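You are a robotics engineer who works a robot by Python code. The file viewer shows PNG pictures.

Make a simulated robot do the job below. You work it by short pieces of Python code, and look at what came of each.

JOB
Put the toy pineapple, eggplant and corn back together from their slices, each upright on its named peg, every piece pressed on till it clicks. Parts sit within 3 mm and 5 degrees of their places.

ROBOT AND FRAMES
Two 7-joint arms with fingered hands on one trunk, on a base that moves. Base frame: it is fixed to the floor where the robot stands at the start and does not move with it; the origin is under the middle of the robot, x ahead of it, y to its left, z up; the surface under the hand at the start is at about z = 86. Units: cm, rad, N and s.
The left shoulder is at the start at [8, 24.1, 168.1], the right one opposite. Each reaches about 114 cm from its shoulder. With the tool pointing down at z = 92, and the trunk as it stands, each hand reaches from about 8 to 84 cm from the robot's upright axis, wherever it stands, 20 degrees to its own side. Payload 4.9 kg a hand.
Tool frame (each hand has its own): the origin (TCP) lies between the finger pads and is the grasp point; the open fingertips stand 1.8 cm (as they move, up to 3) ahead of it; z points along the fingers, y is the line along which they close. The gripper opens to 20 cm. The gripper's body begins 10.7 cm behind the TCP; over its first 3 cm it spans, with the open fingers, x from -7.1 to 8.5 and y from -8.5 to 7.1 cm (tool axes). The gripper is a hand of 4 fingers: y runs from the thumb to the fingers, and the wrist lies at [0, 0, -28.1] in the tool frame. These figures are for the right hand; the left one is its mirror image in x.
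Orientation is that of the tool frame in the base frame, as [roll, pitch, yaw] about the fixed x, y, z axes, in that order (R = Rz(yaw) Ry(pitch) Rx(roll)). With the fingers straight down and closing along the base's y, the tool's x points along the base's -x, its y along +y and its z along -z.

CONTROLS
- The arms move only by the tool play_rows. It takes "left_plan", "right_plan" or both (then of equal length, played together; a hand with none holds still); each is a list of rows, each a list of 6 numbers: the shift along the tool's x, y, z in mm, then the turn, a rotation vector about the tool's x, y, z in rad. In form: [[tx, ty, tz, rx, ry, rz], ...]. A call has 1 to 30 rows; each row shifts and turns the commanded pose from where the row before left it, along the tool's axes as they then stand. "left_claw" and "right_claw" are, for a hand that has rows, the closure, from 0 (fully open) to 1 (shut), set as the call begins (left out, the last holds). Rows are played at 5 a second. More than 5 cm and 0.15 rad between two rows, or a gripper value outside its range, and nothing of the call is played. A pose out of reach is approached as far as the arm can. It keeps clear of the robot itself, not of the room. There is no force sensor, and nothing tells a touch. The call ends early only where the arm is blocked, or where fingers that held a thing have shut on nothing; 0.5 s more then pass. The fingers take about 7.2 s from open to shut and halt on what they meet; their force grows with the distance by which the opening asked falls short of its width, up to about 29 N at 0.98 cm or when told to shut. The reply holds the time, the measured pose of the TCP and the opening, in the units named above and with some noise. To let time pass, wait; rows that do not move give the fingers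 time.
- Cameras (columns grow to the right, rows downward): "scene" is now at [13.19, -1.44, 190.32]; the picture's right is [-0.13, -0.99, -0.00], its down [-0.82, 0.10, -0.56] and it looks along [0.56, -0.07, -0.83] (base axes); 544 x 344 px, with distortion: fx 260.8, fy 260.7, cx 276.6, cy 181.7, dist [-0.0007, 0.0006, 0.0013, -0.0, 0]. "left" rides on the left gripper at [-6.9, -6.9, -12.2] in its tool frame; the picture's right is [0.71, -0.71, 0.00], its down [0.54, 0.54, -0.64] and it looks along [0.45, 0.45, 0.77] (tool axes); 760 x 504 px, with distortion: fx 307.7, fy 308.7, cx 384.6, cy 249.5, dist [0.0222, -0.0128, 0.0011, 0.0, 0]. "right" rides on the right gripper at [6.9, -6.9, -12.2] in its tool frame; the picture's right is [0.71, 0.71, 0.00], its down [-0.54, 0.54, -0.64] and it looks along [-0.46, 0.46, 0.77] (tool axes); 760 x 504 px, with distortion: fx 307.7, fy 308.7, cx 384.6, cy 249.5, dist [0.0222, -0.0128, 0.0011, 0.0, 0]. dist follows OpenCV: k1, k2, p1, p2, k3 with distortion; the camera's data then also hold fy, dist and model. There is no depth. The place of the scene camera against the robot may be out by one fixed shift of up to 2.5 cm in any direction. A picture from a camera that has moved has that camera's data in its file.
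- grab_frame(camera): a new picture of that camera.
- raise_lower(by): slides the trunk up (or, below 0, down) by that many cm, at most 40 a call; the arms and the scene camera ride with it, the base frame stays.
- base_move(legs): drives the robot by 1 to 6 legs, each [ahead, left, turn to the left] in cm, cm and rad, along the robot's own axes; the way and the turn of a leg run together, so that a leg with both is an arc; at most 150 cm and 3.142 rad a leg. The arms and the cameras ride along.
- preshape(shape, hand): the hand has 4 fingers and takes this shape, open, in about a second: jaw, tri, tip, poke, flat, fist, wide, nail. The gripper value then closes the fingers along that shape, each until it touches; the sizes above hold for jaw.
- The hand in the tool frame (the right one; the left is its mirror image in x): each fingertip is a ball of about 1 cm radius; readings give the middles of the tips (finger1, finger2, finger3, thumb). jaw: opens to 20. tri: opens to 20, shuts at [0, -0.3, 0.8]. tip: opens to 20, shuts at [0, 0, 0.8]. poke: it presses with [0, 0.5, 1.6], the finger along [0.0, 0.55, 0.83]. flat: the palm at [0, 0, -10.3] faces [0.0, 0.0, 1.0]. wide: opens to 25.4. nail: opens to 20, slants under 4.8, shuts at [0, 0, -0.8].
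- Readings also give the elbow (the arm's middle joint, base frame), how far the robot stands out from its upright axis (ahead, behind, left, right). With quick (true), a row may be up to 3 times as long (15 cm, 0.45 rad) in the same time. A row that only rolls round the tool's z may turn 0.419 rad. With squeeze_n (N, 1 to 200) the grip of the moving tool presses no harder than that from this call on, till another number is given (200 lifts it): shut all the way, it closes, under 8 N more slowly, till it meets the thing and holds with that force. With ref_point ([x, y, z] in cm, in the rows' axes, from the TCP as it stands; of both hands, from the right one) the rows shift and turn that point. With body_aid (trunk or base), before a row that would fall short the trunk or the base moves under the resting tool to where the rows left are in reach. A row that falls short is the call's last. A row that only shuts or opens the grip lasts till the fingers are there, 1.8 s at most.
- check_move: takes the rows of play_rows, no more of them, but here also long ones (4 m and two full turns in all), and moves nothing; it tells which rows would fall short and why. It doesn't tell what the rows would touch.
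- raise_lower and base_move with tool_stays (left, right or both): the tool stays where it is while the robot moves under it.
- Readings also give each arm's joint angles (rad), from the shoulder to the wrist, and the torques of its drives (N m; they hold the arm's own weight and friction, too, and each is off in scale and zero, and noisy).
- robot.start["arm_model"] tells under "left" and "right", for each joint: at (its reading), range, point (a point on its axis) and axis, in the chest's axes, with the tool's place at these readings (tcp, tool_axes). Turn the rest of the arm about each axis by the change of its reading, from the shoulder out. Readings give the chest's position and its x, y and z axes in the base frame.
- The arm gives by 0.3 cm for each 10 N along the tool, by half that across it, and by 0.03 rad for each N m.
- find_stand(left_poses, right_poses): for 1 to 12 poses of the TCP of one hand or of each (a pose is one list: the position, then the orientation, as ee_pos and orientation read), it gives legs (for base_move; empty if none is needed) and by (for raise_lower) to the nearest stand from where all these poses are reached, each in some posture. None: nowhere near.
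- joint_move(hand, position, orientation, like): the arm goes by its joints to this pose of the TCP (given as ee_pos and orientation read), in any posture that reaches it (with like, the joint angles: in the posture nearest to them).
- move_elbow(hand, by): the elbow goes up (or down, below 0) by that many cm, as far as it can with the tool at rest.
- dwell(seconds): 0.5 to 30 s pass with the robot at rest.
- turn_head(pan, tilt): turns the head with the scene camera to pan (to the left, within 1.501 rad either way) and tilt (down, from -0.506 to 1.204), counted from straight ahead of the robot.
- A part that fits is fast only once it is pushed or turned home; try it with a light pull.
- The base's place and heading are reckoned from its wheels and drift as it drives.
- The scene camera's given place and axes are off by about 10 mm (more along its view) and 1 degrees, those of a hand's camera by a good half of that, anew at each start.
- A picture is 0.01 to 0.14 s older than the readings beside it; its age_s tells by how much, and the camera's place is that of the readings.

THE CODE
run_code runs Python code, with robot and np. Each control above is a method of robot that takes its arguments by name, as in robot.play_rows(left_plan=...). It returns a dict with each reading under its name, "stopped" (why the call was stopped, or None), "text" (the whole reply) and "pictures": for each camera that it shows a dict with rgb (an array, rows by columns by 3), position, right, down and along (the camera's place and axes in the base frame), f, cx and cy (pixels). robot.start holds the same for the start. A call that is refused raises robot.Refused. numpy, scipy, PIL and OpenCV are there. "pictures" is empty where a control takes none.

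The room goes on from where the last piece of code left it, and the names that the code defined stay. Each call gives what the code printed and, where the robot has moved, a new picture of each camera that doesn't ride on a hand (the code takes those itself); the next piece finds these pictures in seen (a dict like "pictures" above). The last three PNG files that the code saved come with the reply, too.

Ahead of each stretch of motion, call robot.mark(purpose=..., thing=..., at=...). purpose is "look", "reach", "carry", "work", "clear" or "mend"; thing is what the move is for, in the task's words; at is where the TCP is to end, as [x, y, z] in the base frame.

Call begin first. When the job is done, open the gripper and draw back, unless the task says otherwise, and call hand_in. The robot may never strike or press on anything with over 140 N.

Request:
begin()

```text
The code runs in /workdir/runs/start0.
clock: 0.0
left_ee_pos: [65.56, 17.06, 113.27]
left_orientation: [3.138, -0.001, 3.141]
left_grip_width: 20.0
left_shape: jaw
left_fingertips: [[-11.06, -0.07, 0.84], [0.04, 11.04, 0.81], [11.02, 0.01, 0.85], [0.02, -11.01, 0.76]]
left_joint angles: [-0.379, 0.346, 0.328, 1.693, -0.12, -2.016, 1.587]
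left_joint torques: [-3.03, 36.13, -1.26, 7.6, 0.34, 0.04, 0.22]
left_elbow: [26.11, 18.46, 127.4]
right_ee_pos: [65.35, -29.26, 115.44]
right_orientation: [-3.141, -0.002, 3.142]
right_grip_width: 20.0
right_shape: jaw
right_fingertips: [[10.94, 0.07, 0.79], [0.0, 10.94, 0.87], [-10.87, 0.0, 0.77], [-0.01, -10.98, 0.81]]
right_joint angles: [0.913, 1.421, -1.981, 1.742, 1.335, -1.197, -0.665]
right_joint torques: [1.91, 28.29, 14.61, 3.87, -0.55, -0.15, -0.16]
right_elbow: [37.84, -56.52, 159.76]
trunk travel left (down, up): [-69.9, 14.1]
robot x, y, heading: [-0.17, -0.39, 0.002]
stands out: [77.7, 30.0, 34.0, 65.2]
chest position: [0.73, -0.26, 168.06]
chest axes: [[1.0, 0.0, -0.0045], [0.0, 1.0, 0.0014], [0.0045, -0.0014, 1.0]]
head pan, tilt: [-0.126, 0.97]
at 0 s; pictures: scene
```

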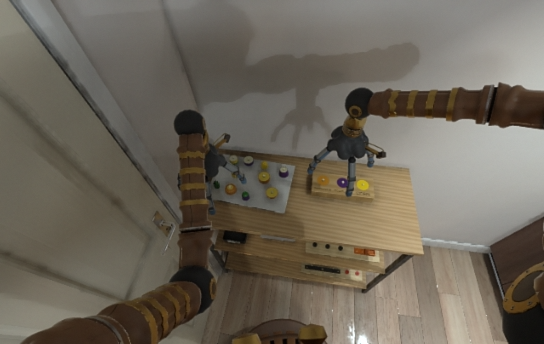

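```python
from PIL import Image
import cv2, json
print(robot.start.keys())
print(robot.start['arm_model'])
P={}
for c in ['scene','left','right']:
    r=robot.grab_frame(camera=c)
    p=r['pictures'][c]; P[c]=p
    print({k:v for k,v in p.items() if k!='rgb'})
    im=Image.fromarray(p['rgb'])
    if c=='scene':
        im=im.crop((180,120,440,270)).resize((1300,750),Image.BICUBIC)
    else: im=im.resize((1520,1008),Image.BICUBIC)
    im.save(c+'.png')
P0=P
```

```text
dict_keys(['stopped', 'text', 'clock', 'left_ee_pos', 'left_orientation', 'left_grip_width', 'left_shape', 'left_fingertips', 'left_joint angles', 'left_joint torques', 'left_elbow', 'right_ee_pos', 'right_orientation', 'right_grip_width', 'right_shape', 'right_fingertips', 'right_joint angles', 'right_joint torques', 'right_elbow', 'trunk travel left (down, up)', 'robot x, y, heading', 'stands out', 'chest position', 'chest axes', 'head pan, tilt', 'pictures', 'arm_model'])
{'left': {'at': [-0.37804, 0.3461, 0.32742, 1.69367, -0.12113, -2.01638, 1.58685], 'range': [[-1.8675, 1.8675], [-1.15192, 2.16421], [-2.56563, 2.56563], [0.03491, 2.56563], [-2.86234, 2.86234], [-2.00713, 2.00713], [-3.00197, 3.00197]], 'point': [[7.2, 24.35, 11.04], [7.25, 24.33, 0.01], [11.53, 22.63, -12.59], [25.45, 18.55, -40.64], [39.11, 17.83, -38.54], [64.34, 17.45, -26.24], [64.4, 17.43, -33.24]], 'axis': [[-0.0045, 0.0014, 1.0], [-0.3692, -0.9294, -0.0003], [-0.3195, 0.1266, 0.9391], [-0.0689, -0.9915, 0.1102], [-0.8988, 0.0138, -0.4381], [-0.0161, -0.9999, 0.0016], [-0.0079, 0.0017, 1.0]], 'slides': [False, False, False, False, False, False, False], 'tcp': [64.56, 17.4, -54.31], 'tool_axes': [[-1.0, 0.0001, -0.0079], [0.0001, 1.0, -0.0017], [0.0079, -0.0017, -1.0]]}, 'right': {'at': [0.91228, 1.4207, -1.98147, 1.74166, 1.33553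, -1.19712, -0.66462], 'range': [[-1.8675, 1.8675], [-1.15192, 2.16421], [-2.56563, 2.56563], [0.03491, 2.56563], [-2.86234, 2.86234], [-2.00713, 2.00713], [-3.00197, 3.00197]], 'point': [[7.2, -23.84, 11.11], [7.25, -23.86, 0.08], [15.37, -34.35, -1.87], [37.19, -56.32, -8.06], [47.78, -49.42, -13.71], [63.98, -28.87, -23.87], [64.04, -28.89, -30.87]], 'axis': [[0.0045, -0.0014, -1.0], [-0.7909, -0.612, -0.0027], [0.6057, -0.7822, -0.1456], [0.3955, 0.1372, 0.9082], [0.5774, 0.7319, -0.362], [0.7868, -0.6171, 0.0073], [0.0078, -0.0019, -1.0]], 'slides': [False, False, False, False, False, False, False], 'tcp': [64.2, -28.93, -51.94], 'tool_axes': [[-1.0, 0.0005, -0.0078], [0.0005, 1.0, -0.0019], [0.0078, -0.0019, -1.0]]}}
{'position': array([ 13.19,  -1.44, 190.32]), 'right': array([-1.253e-01, -9.921e-01, -8.000e-04]), 'down': array([-0.821 ,  0.1041, -0.5614]), 'along': array([ 0.5571, -0.0696, -0.8275]), 'f': 260.8, 'cx': 276.6, 'cy': 181.7, 'fy': 260.7, 'dist': array([-0.0007,  0.0006,  0.0013, -0.    ,  0.    ]), 'model': 'radial', 'age_s': 0.104}
{'position': array([ 72.45,  10.2 , 125.38]), 'right': array([-7.068e-01, -7.074e-01, -7.000e-04]), 'down': array([-0.5425,  0.5412,  0.6424]), 'along': array([-0.4541,  0.4544, -0.7663]), 'f': 307.7, 'cx': 384.6, 'cy': 249.5, 'fy': 308.7, 'dist': array([ 0.0222, -0.0128,  0.0011,  0.    ,  0.    ]), 'model': 'radial', 'age_s': 0.101}
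{'position': array([ 58.38, -36.24, 127.85]), 'right': array([-7.058e-01,  7.084e-01,  7.000e-04]), 'down': array([0.5429, 0.5403, 0.6429]), 'along': array([ 0.455 ,  0.4541, -0.766 ]), 'f': 307.7, 'cx': 384.6, 'cy': 249.5, 'fy': 308.7, 'dist': array([ 0.0222, -0.0128,  0.0011,  0.    ,  0.    ]), 'model': 'radial', 'age_s': 0.108}
at 0 s; pictures: scene.png, left.png, right.png
```

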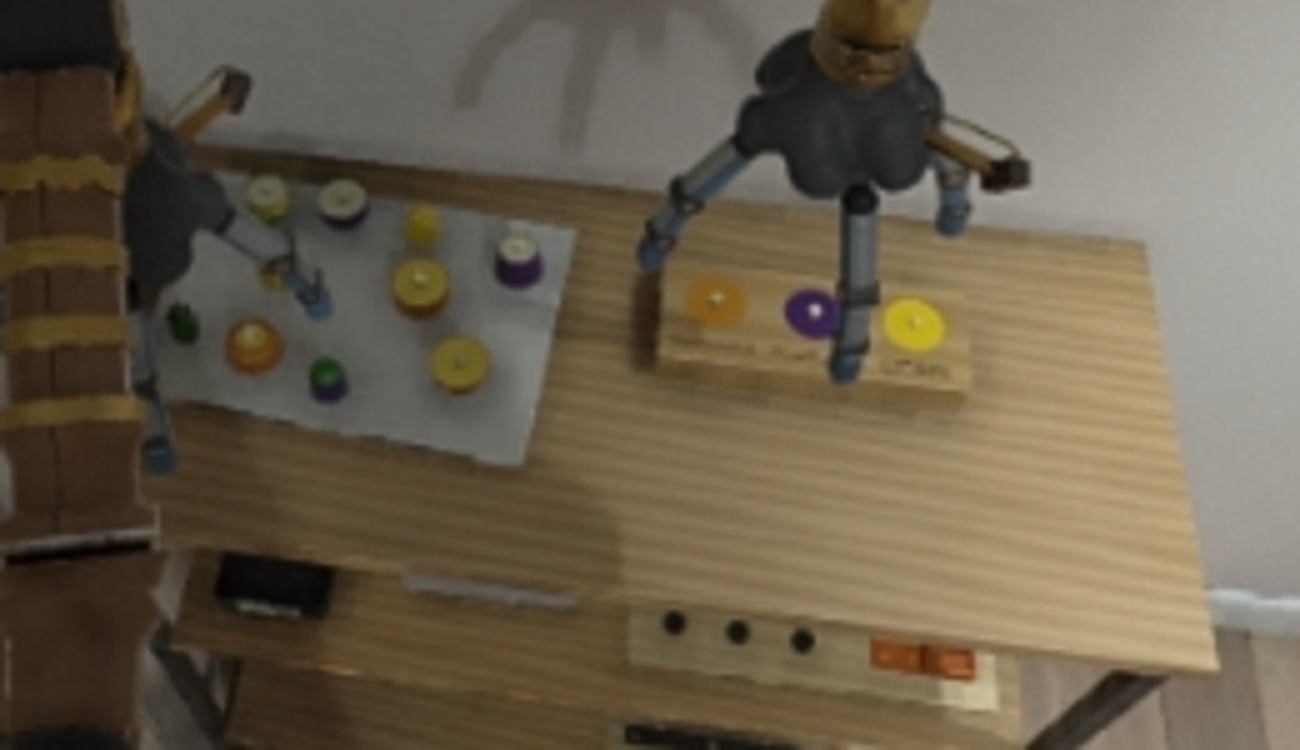

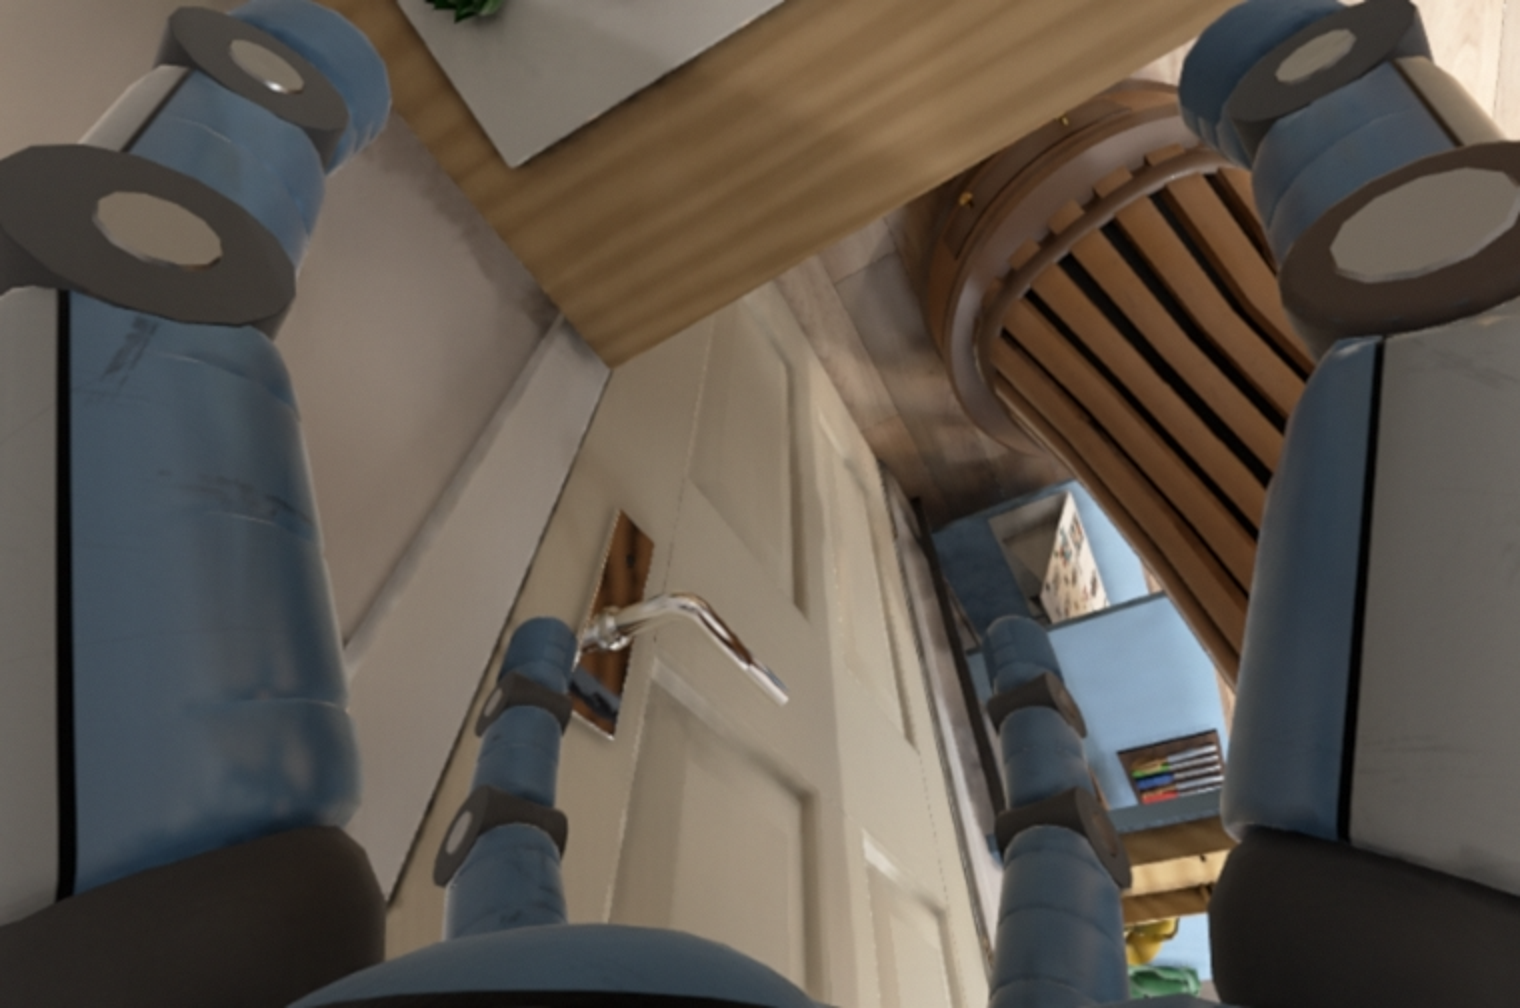

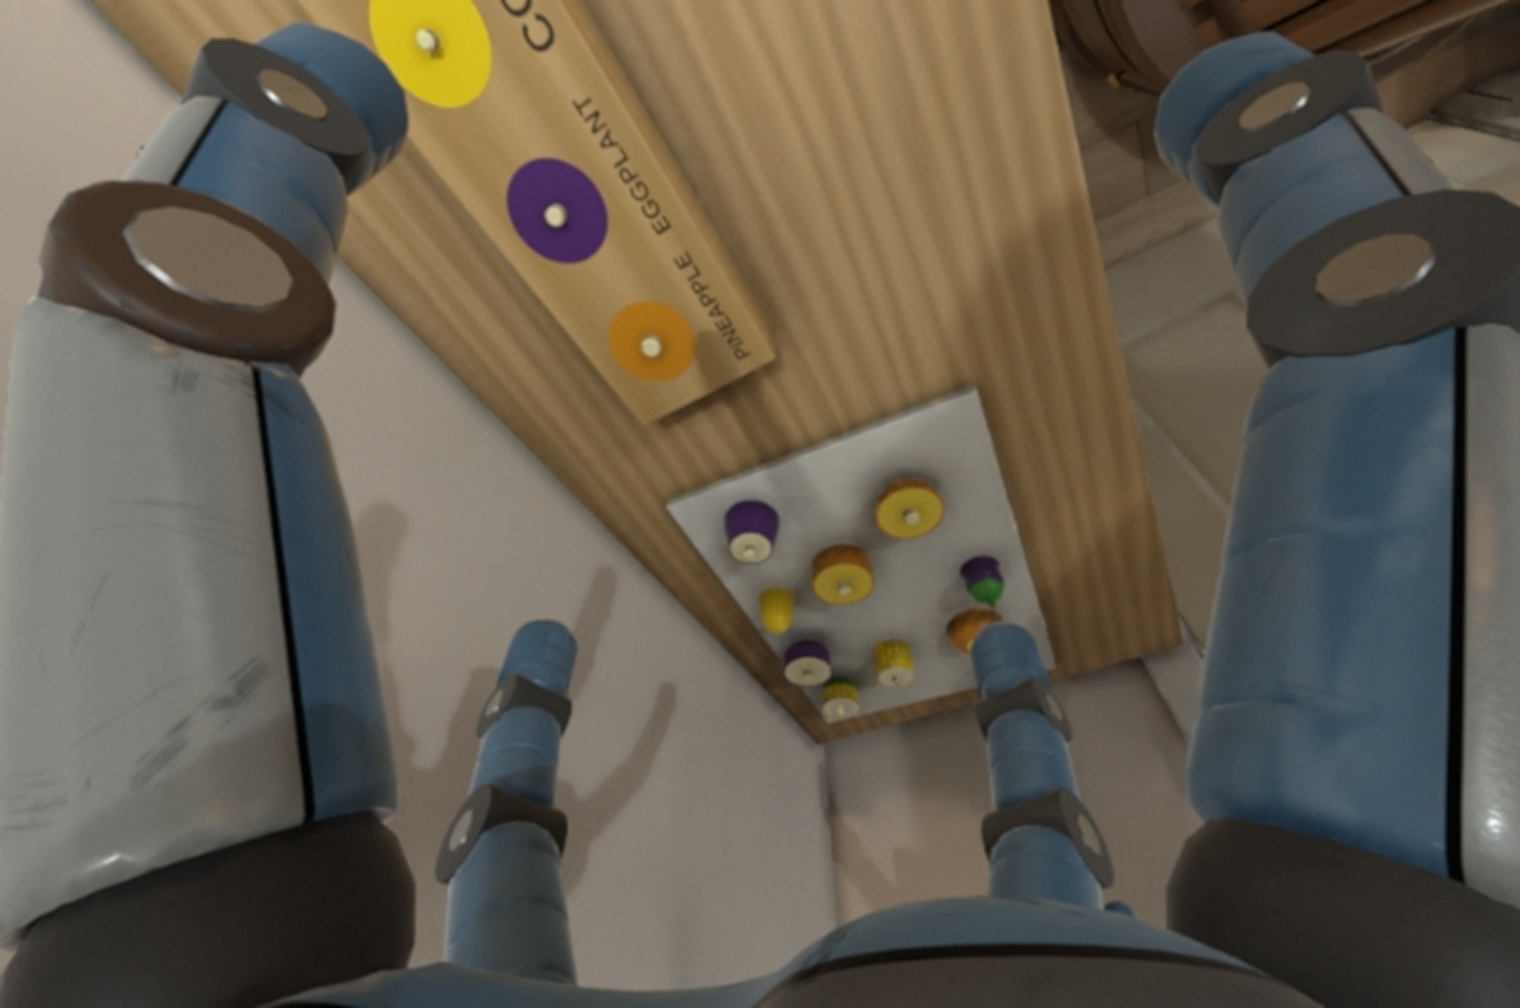

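```python
def grab(c,n=1):
    acc=None
    for i in range(n):
        r=robot.grab_frame(camera=c); p=r['pictures'][c]
        acc=p['rgb'].astype(float) if acc is None else acc+p['rgb']
    p=dict(p); p['rgb']=np.clip(acc/n+0.5,0,255).astype(np.uint8); p['r']={k:v for k,v in r.items() if k!='pictures'}
    return p
def crop(p,box,s,name,grid=True,rot=False):
    im=Image.fromarray(p['rgb']).crop(box); im=im.resize((im.width*s,im.height*s),Image.LANCZOS)
    a=np.array(im)
    if grid:
        st=10 if s>=6 else 20
        for u in range((box[0]//st+1)*st,box[2],st):
            x=int((u-box[0]+0.5)*s); cv2.line(a,(x,0),(x,8),(255,0,0),1); cv2.putText(a,str(u),(x-12,20),0,0.4,(255,0,0),1)
        for v in range((box[1]//st+1)*st,box[3],st):
            y=int((v-box[1]+0.5)*s); cv2.line(a,(0,y),(8,y),(255,0,0),1); cv2.putText(a,str(v),(10,y+4),0,0.4,(255,0,0),1)
    if rot: a=a[::-1,::-1]
    Image.fromarray(a).save(name)
S0=grab('scene',8); R0=grab('right',8); L0=grab('left',4)
print(R0['r'])
crop(S0,(205,145,305,220),14,'a.png')
crop(R0,(340,220,540,380),7,'b.png')
crop(S0,(305,160,385,205),14,'c.png')
```

```text
{'stopped': None, 'text': 'taken', 'taken': ''}
at 0 s; pictures: a.png, b.png, c.png
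```

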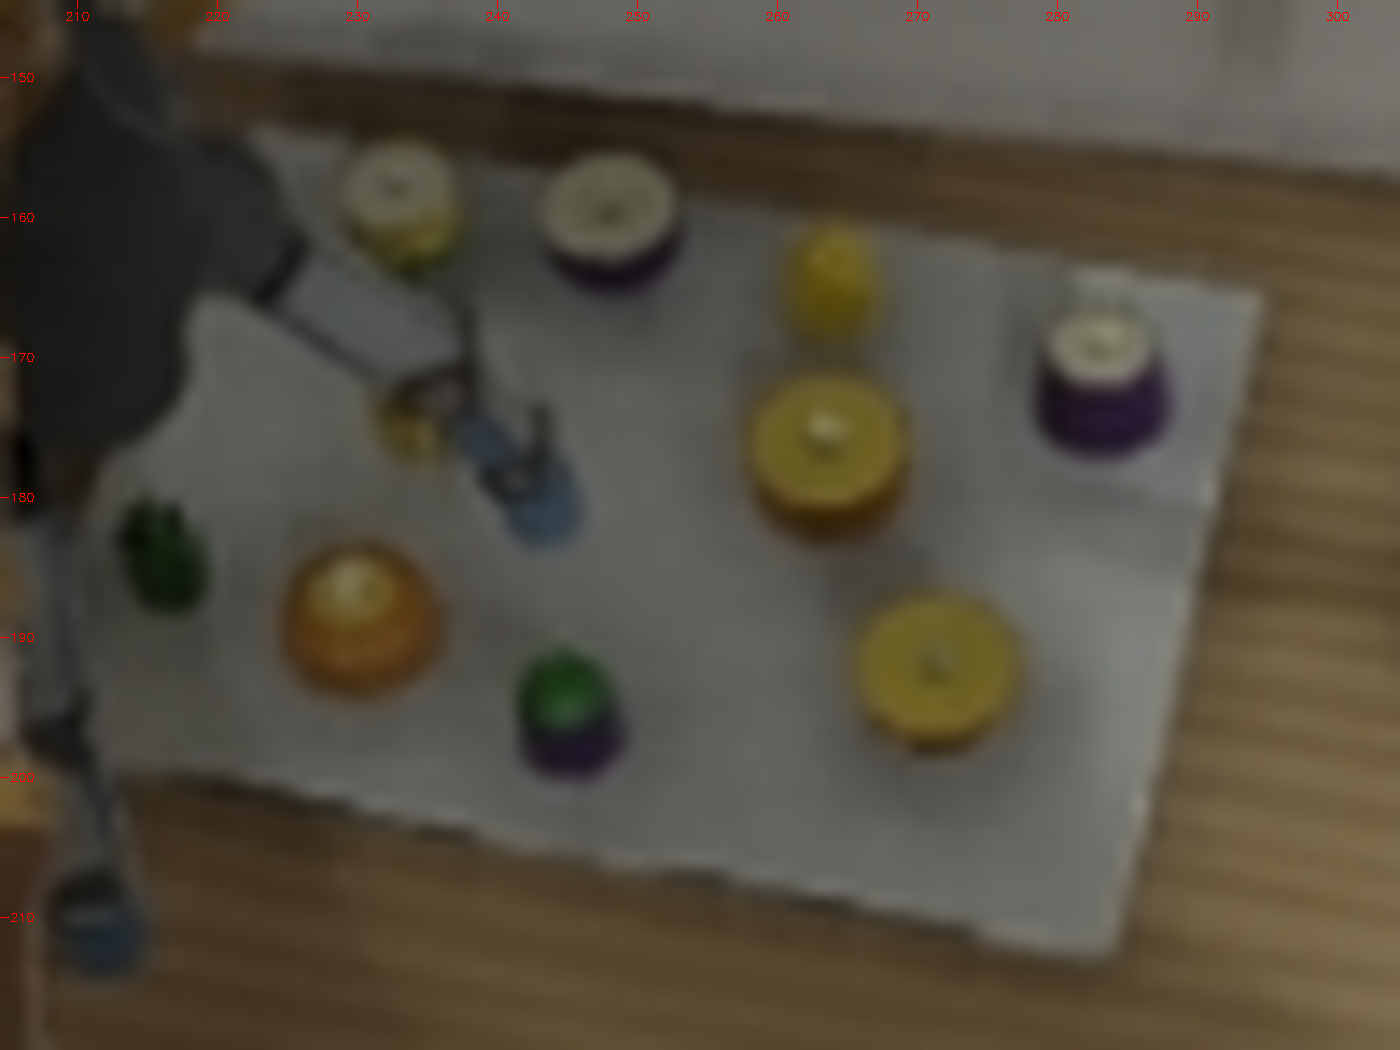

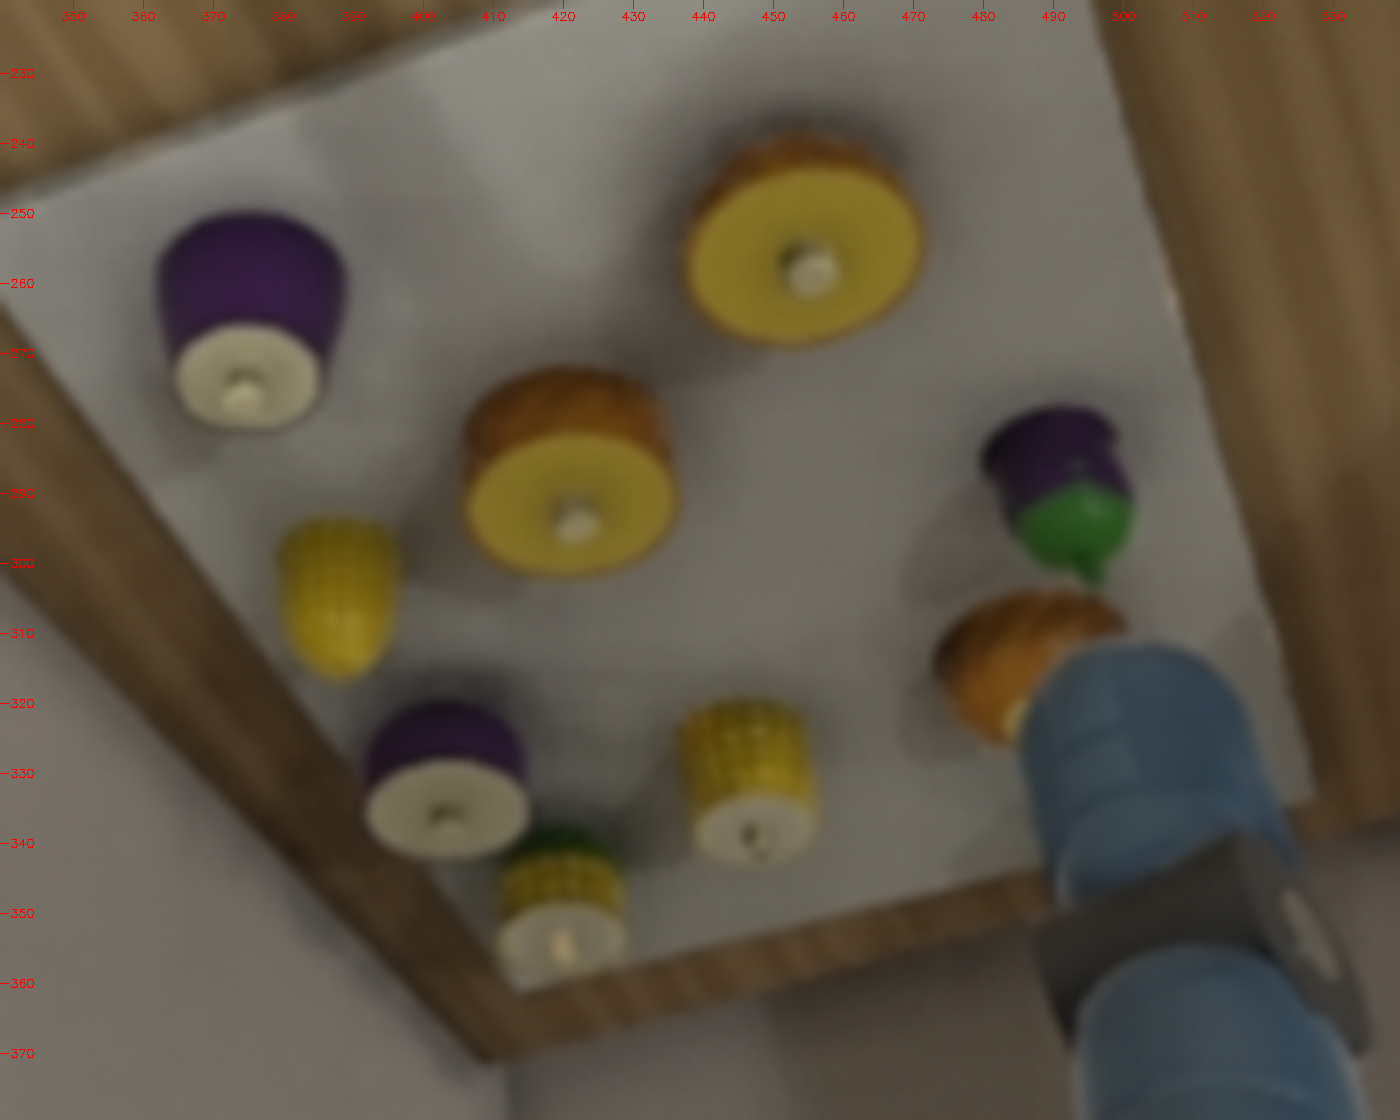

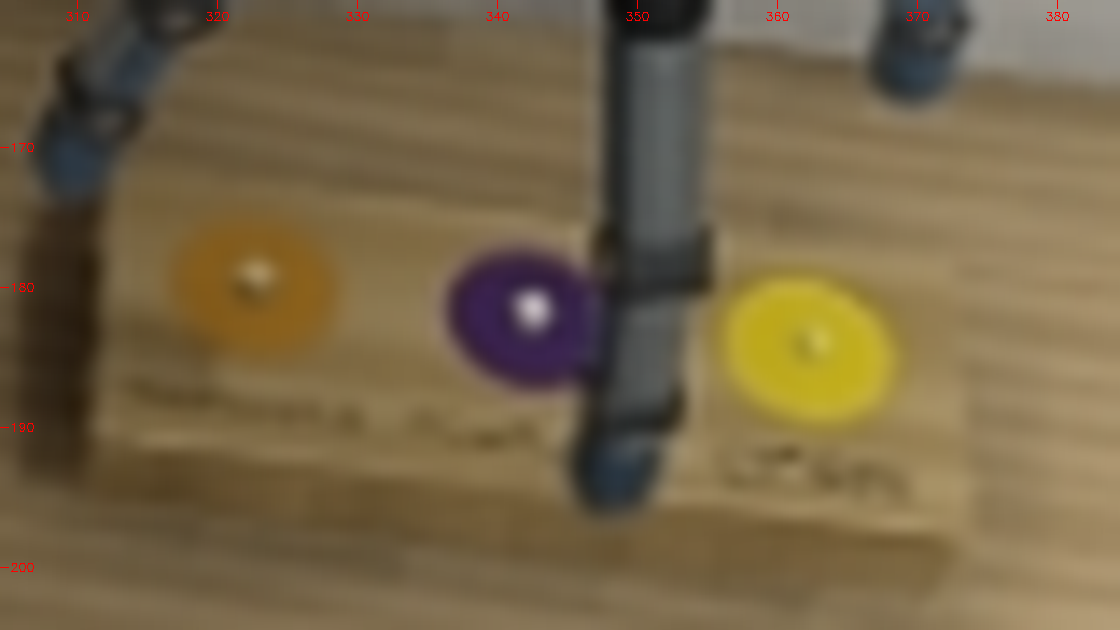

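```python
from scipy.spatial.transform import Rotation as Rot
from scipy.optimize import least_squares
def Kof(p): return np.array([[p['f'],0,p['cx']],[0,p['fy'],p['cy']],[0,0,1.]])
def Rof(p):
    M=np.array([p['right'],p['down'],p['along']]).T
    U,_,V=np.linalg.svd(M); return U@V
def ray(p,uv):
    n=cv2.undistortPoints(np.array([[uv]],float),Kof(p),np.array(p['dist'],float))[0,0]
    d=Rof(p)@np.array([n[0],n[1],1]); return np.array(p['position'],float),d/np.linalg.norm(d)
def onz(p,uv,z):
    o,d=ray(p,uv); return o+d*(z-o[2])/d[2]
def proj(p,X):
    X=np.atleast_2d(np.array(X,float)); c=(X-p['position'])@Rof(p)
    return cv2.projectPoints(c,np.zeros(3),np.zeros(3),Kof(p),np.array(p['dist'],float))[0][:,0]
def tri(obs):
    A=np.zeros((3,3));b=np.zeros(3)
    for p,uv in obs:
        o,d=ray(p,uv); M=np.eye(3)-np.outer(d,d); A+=M;b+=M@o
    X=np.linalg.solve(A,b); return X,[np.round(proj(p,X)[0]-uv,1) for p,uv in obs]
def s_(x,y): return (205+x/14-0.5,145+y/14-0.5)
def r_(x,y): return (340+x/7-0.5,220+y/7-0.5)
def c_(x,y): return (305+x/14-0.5,160+y/14-0.5)
np.set_printoptions(precision=2,suppress=True)
pairs={'P1':(s_(937,668),r_(803,255)),'P2':(s_(828,442),r_(572,503)),'E2':(s_(1100,347),r_(247,377)),'E1':(s_(610,205),r_(447,808)),'C1':(s_(398,185),r_(562,940)),
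'matc1':(s_(1265,292),(333.5,251)),'matc2':(s_(1113,962),(487.5,194.5)),
'pegP':(c_(256,272),(325.5,173)),'pegE':(c_(533,310),(277.3,107.3)),'pegC':(c_(817,341),(212.7,19.7)),'C3':(s_(833,245),r_(340,665)),'E3':(s_(565,690),r_(1075,530))}
for k,(a,b) in pairs.items(): print(k,*tri([(S0,a),(R0,b)]))
for k,uv,z in [('P3',s_(352,590),89),('crown',s_(168,585),86.5),('C2',s_(415,430),86.5),('wall1',s_(200,55),86),('wall2',s_(1400,180),86)]: print(k,onz(S0,uv,z))
print('C2',onz(R0,r_(755,830),90),'corner',onz(R0,r_(490,1065),86), onz(R0,(591,322),86))
print('L mat corner',onz(L0,(256,83),86.3),'table corner',onz(L0,(305,183),86))
crop(R0,(170,0,400,220),5,'a.png')
```

```text
P1 [73.15 -6.77 92.71] [array([0.3, 0.9]), array([-1.3,  2.5])]
P2 [82.14 -4.17 92.6 ] [array([0.2, 1.2]), array([-1.8,  2.8])]
E2 [ 83.98 -13.38  93.65] [array([0.2, 1.4]), array([-2.3,  3.4])]
E1 [92.48  2.34 93.08] [array([0. , 1.4]), array([-2. ,  2.8])]
C1 [94.4   9.48 93.1 ] [array([0. , 1.2]), array([-1.6,  2.2])]
matc1 [ 87.27 -19.61  90.97] [array([0.2, 1.9]), array([-3.2,  4.6])]
matc2 [ 63.7  -10.98  90.55] [array([0.1, 0.2]), array([-0.3,  0.8])]
pegP [ 74.6  -29.71  96.37] [array([0.6, 1.4]), array([-2.1,  5.6])]
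pegE [ 71.21 -37.17  98.41] [array([0.5, 0.6]), array([-0.4,  4.1])]
pegC [ 67.66 -43.61 101.5 ] [array([-0.6, -0.3]), array([-1.7, -4.5])]
C3 [89.27 -5.02 93.93] [array([0. , 1.1]), array([-1.8,  2.5])]
E3 [73.76  4.88 92.86] [array([0.2, 0.8]), array([-1.1,  2. ])]
P3 [81.39 11.97 89.  ]
crown [84.07 18.5  86.5 ]
C2 [89.51  9.96 86.5 ]
wall1 [108.41  17.48  86.  ]
wall2 [ 96.68 -26.41  86.  ]
C2 [88.73 12.7  90.  ] corner [108.33  22.86  86.  ] [65.97 35.14 86.  ]
L mat corner [77.04 26.31 86.3 ] table corner [65.7  32.87 86.  ]
at 0 s; pictures: a.png
```

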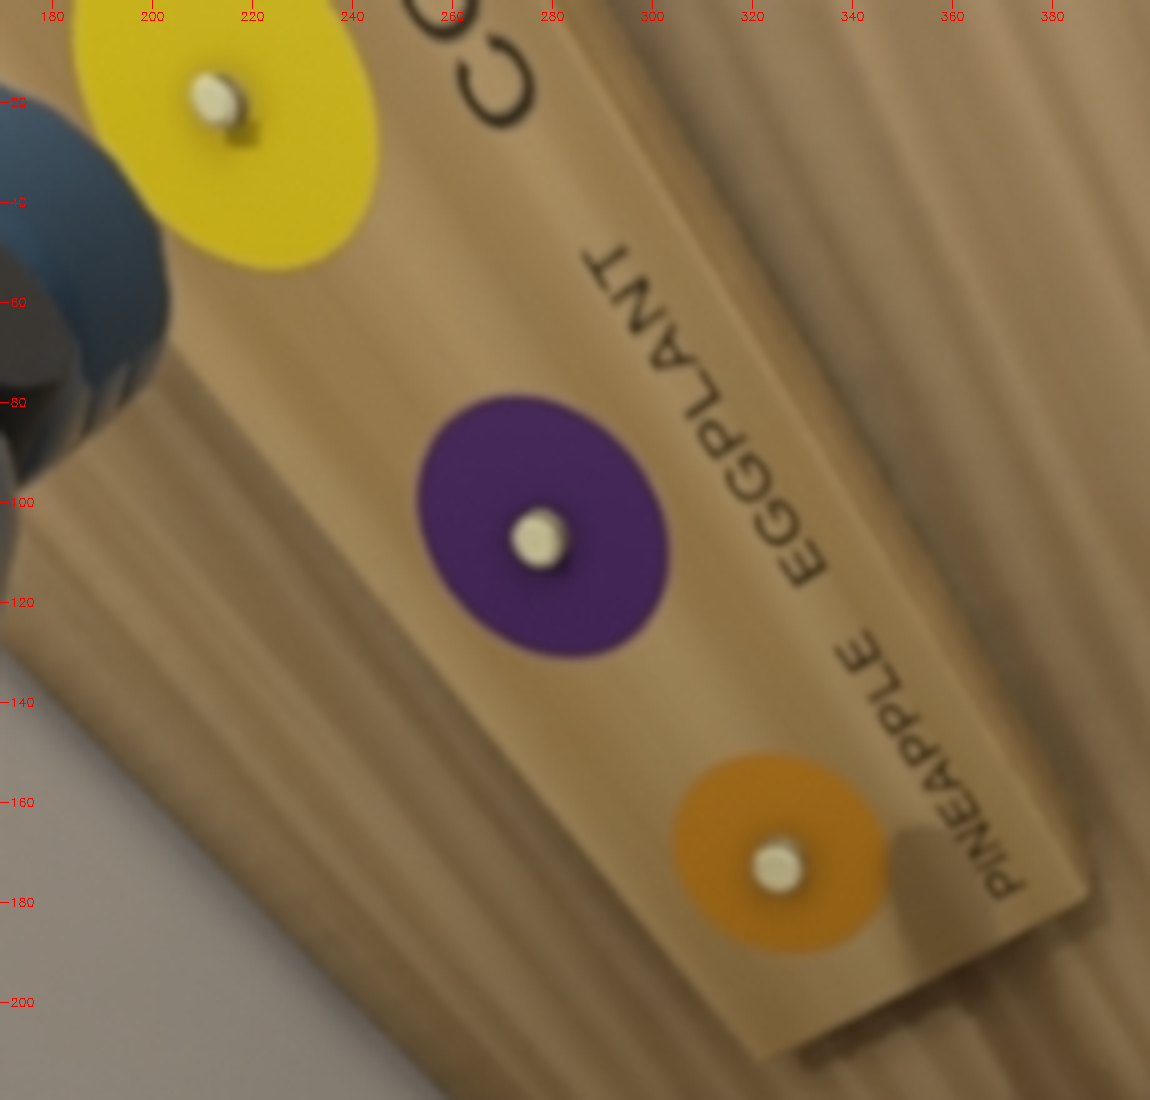

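```python
np.set_printoptions(precision=4,suppress=True)
for i in range(5):
    p=robot.grab_frame(camera='left')['pictures']['left']; print(p['position'],p['along'],p['right'],p['rgb'][100,400])
np.set_printoptions(precision=2,suppress=True)
crop(S0,(0,0,544,344),3,'a.png')
crop(L0,(0,0,760,504),2,'b.png')
print(robot.start['text'])
```

```text
[ 72.45  10.2  125.38] [-0.4541  0.4544 -0.7663] [-0.7068 -0.7074 -0.0007] [103  77  49]
[ 72.45  10.2  125.38] [-0.4541  0.4544 -0.7663] [-0.7068 -0.7074 -0.0007] [106  81  51]
[ 72.45  10.2  125.38] [-0.4541  0.4544 -0.7663] [-0.7068 -0.7074 -0.0007] [115  87  55]
[ 72.45  10.2  125.38] [-0.4541  0.4544 -0.7663] [-0.7068 -0.7074 -0.0007] [95 71 44]
[ 72.45  10.2  125.38] [-0.4541  0.4544 -0.7663] [-0.7068 -0.7074 -0.0007] [103  78  50]
clock: 0.0
left_ee_pos: [65.56, 17.06, 113.27]
left_orientation: [3.138, -0.001, 3.141]
left_grip_width: 20.0
left_shape: jaw
left_fingertips: [[-11.06, -0.07, 0.84], [0.04, 11.04, 0.81], [11.02, 0.01, 0.85], [0.02, -11.01, 0.76]]
left_joint angles: [-0.379, 0.346, 0.328, 1.693, -0.12, -2.016, 1.587]
left_joint torques: [-3.03, 36.13, -1.26, 7.6, 0.34, 0.04, 0.22]
left_elbow: [26.11, 18.46, 127.4]
right_ee_pos: [65.35, -29.26, 115.44]
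right_orientation: [-3.141, -0.002, 3.142]
right_grip_width: 20.0
right_shape: jaw
right_fingertips: [[10.94, 0.07, 0.79], [0.0, 10.94, 0.87], [-10.87, 0.0, 0.77], [-0.01, -10.98, 0.81]]
right_joint angles: [0.913, 1.421, -1.981, 1.742, 1.335, -1.197, -0.665]
right_joint torques: [1.91, 28.29, 14.61, 3.87, -0.55, -0.15, -0.16]
right_elbow: [37.84, -56.52, 159.76]
trunk travel left (down, up): [-69.9, 14.1]
robot x, y, heading: [-0.17, -0.39, 0.002]
stands out: [77.7, 30.0, 34.0, 65.2]
chest position: [0.73, -0.26, 168.06]
chest axes: [[1.0, 0.0, -0.0045], [0.0, 1.0, 0.0014], [0.0045, -0.0014, 1.0]]
head pan, tilt: [-0.126, 0.97]
at 0 s; pictures: a.png, b.png
```

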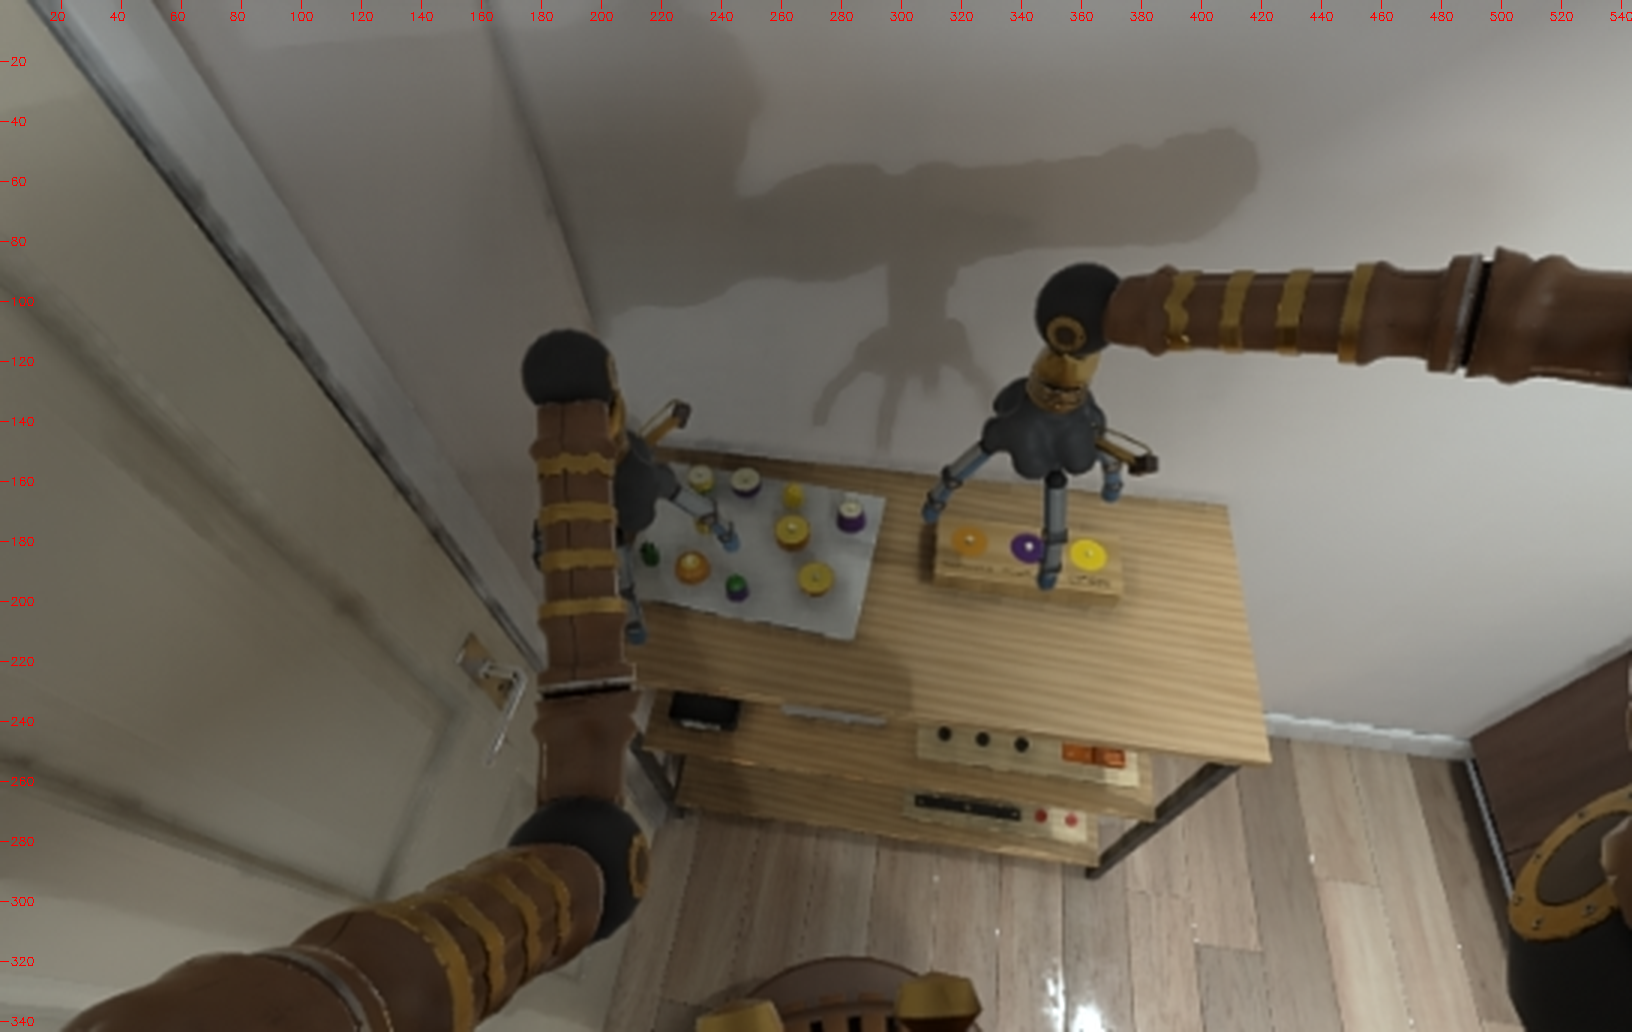

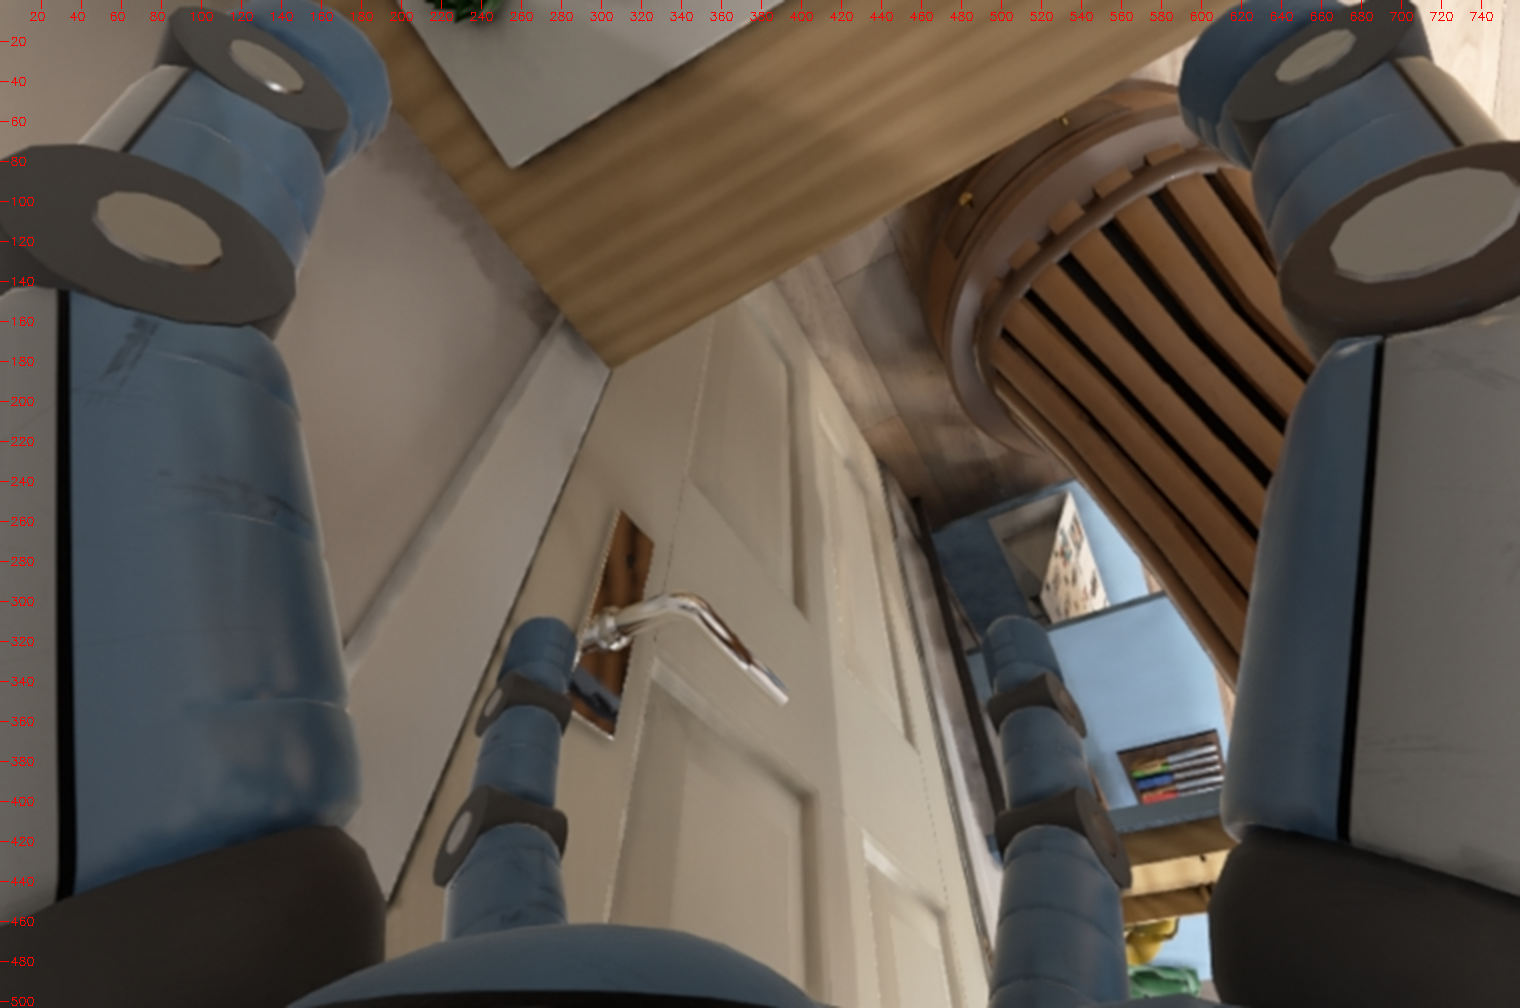

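```python
def t3(x,y): return (x/3-0.5,y/3-0.5)
for k,uv,z in [('tab back R',t3(1228,506),86),('tab front R',t3(1271,762),86),('tab front L',t3(640,686),86),('tab back L',t3(660,447),86),('leg R',t3(1092,878),0),('leg L',t3(678,816),0),('skirt1',t3(1275,735),0),('skirt2',t3(1460,760),0),('door floor',t3(615,960),0),('door floor2',t3(600,1020),0),('base front',t3(840,957),30),('matc1',s_(1265,292),86.3),('matc2',s_(1113,962),86.3),('cab',t3(1500,900),0)]:
    print(k,onz(S0,uv,z))
print('R matc',onz(R0,(333.5,251),86.3),onz(R0,(487.5,194.5),86.3),onz(R0,r_(520,992),86.3),onz(R0,r_(1318,798),86.3))
print('R front edge',onz(R0,(525,0),86))
print('L front edge',onz(L0,(610,4),86),'door floor',onz(L0,(390,145),0),onz(L0,(440,232),0))
print('handle',tri([(S0,t3(490,765)),(L0,(392,349))]))
def Tof(r,h): return np.array(r[h+'_ee_pos']),Rot.from_euler('xyz',r[h+'_orientation']).as_matrix()
st=robot.start
for h,pc in [('left',L0),('right',R0)]:
    t,R=Tof(st,h); tips=np.array(st[h+'_fingertips'])@R.T+t
    print(h,proj(S0,tips),proj(pc,tips)); print('cam in tool',(pc['position']-t)@R, (R.T@Rof(pc)).T.round(4).tolist())
```

```text
tab back R [ 83.27 -76.98  86.  ]
tab front R [ 40.93 -64.98  86.  ]
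tab front L [62.86 20.09 86.  ]
tab back L [108.32  17.11  86.  ]
leg R [ 43.23 -65.02   0.  ]
leg L [68.99 28.48  0.  ]
skirt1 [  70.27 -121.42    0.  ]
skirt2 [  58.47 -164.09    0.  ]
door floor [40.06 42.48  0.  ]
door floor2 [29.23 45.25  0.  ]
base front [31.16 -5.18 30.  ]
matc1 [ 91.93 -20.56  86.3 ]
matc2 [ 65.97 -11.34  86.3 ]
cab [  27.37 -154.59    0.  ]
R matc [ 89.68 -17.77  86.3 ] [64.19 -8.18 86.3 ] [103.8   19.44  86.3 ] [77.7  28.89 86.3 ]
R front edge [ 48.57 -25.11  86.  ]
L front edge [55.8  -4.89 86.  ] door floor [36.36 43.22  0.  ] [-13.52  56.5    0.  ]
handle (array([ 47.24,  33.6 , 103.44]), [array([-1.2, -0.5]), array([ 2.8, -2. ])])
left [[207.36 164.74]
 [174.55 192.58]
 [205.51 217.16]
 [237.57 185.95]] [[168.78  56.3 ]
 [271.18 325.38]
 [498.41 324.52]
 [602.54  60.36]]
cam in tool [ -6.88  -6.81 -12.14] [[0.7063, -0.7079, -0.0011], [0.5434, 0.5433, -0.6399], [0.4536, 0.4514, 0.7684]]
right [[343.48 198.83]
 [305.44 175.97]
 [328.3  149.93]
 [365.05 169.64]] [[594.87  64.92]
 [496.34 320.57]
 [274.12 321.57]
 [174.6   63.68]]
cam in tool [  7.    -6.98 -12.39] [[0.7055, 0.7087, 0.0003], [-0.5419, 0.5397, -0.6443], [-0.4567, 0.4544, 0.7648]]
at 0 s; pictures: none, as the robot has not moved
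```

```python
def show(r,h='left'):
    print('stopped',r['stopped'],'t',r.get('clock'))
    for k in ['ee_pos','orientation','grip_width','fingertips','joint angles','joint torques','elbow']:
        print(' ',k,r.get(h+'_'+k))
robot.mark(purpose='reach',thing='stand before the slices and the pegs',at=[78,-29,113])
r=robot.base_move(legs=[[13.6,-26.8,-0.26]])
print(r['text'])
S1=grab('scene',4); L1=grab('left',4); R1=grab('right',4)
crop(L1,(0,0,760,504),2,'a.png');crop(R1,(0,0,760,504),2,'b.png')
```

```text
clock: 2.6
left_ee_pos: [78.16, -27.09, 113.3]
left_orientation: [3.138, -0.004, 2.892]
left_grip_width: 20.0
left_shape: jaw
left_fingertips: [[-11.06, -0.07, 0.84], [0.04, 11.04, 0.81], [11.02, 0.01, 0.85], [0.02, -11.01, 0.76]]
left_joint angles: [-0.379, 0.347, 0.326, 1.693, -0.122, -2.018, 1.588]
left_joint torques: [-1.75, 34.59, -0.43, 7.9, 0.34, -0.07, 0.11]
left_elbow: [39.89, -15.81, 127.53]
right_ee_pos: [66.43, -71.94, 115.37]
right_orientation: [3.138, -0.003, 2.89]
right_grip_width: 20.0
right_shape: jaw
right_fingertips: [[10.94, 0.07, 0.79], [0.0, 10.94, 0.87], [-10.87, 0.0, 0.77], [-0.01, -10.98, 0.81]]
right_joint angles: [0.913, 1.421, -1.981, 1.738, 1.339, -1.197, -0.668]
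right_joint torques: [-0.78, 29.27, 13.24, 3.71, -0.45, -0.27, -0.25]
right_elbow: [32.99, -91.31, 159.55]
trunk travel left (down, up): [-69.9, 14.1]
robot x, y, heading: [10.44, -27.62, -0.25]
stands out: [77.7, 30.0, 33.8, 65.4]
chest position: [10.99, -27.85, 168.02]
chest axes: [[0.969, -0.247, -0.0051], [0.247, 0.969, 0.0027], [0.0043, -0.0038, 1.0]]
head pan, tilt: [-0.126, 0.97]
at 3 s; pictures: scene, a.png, b.png
```

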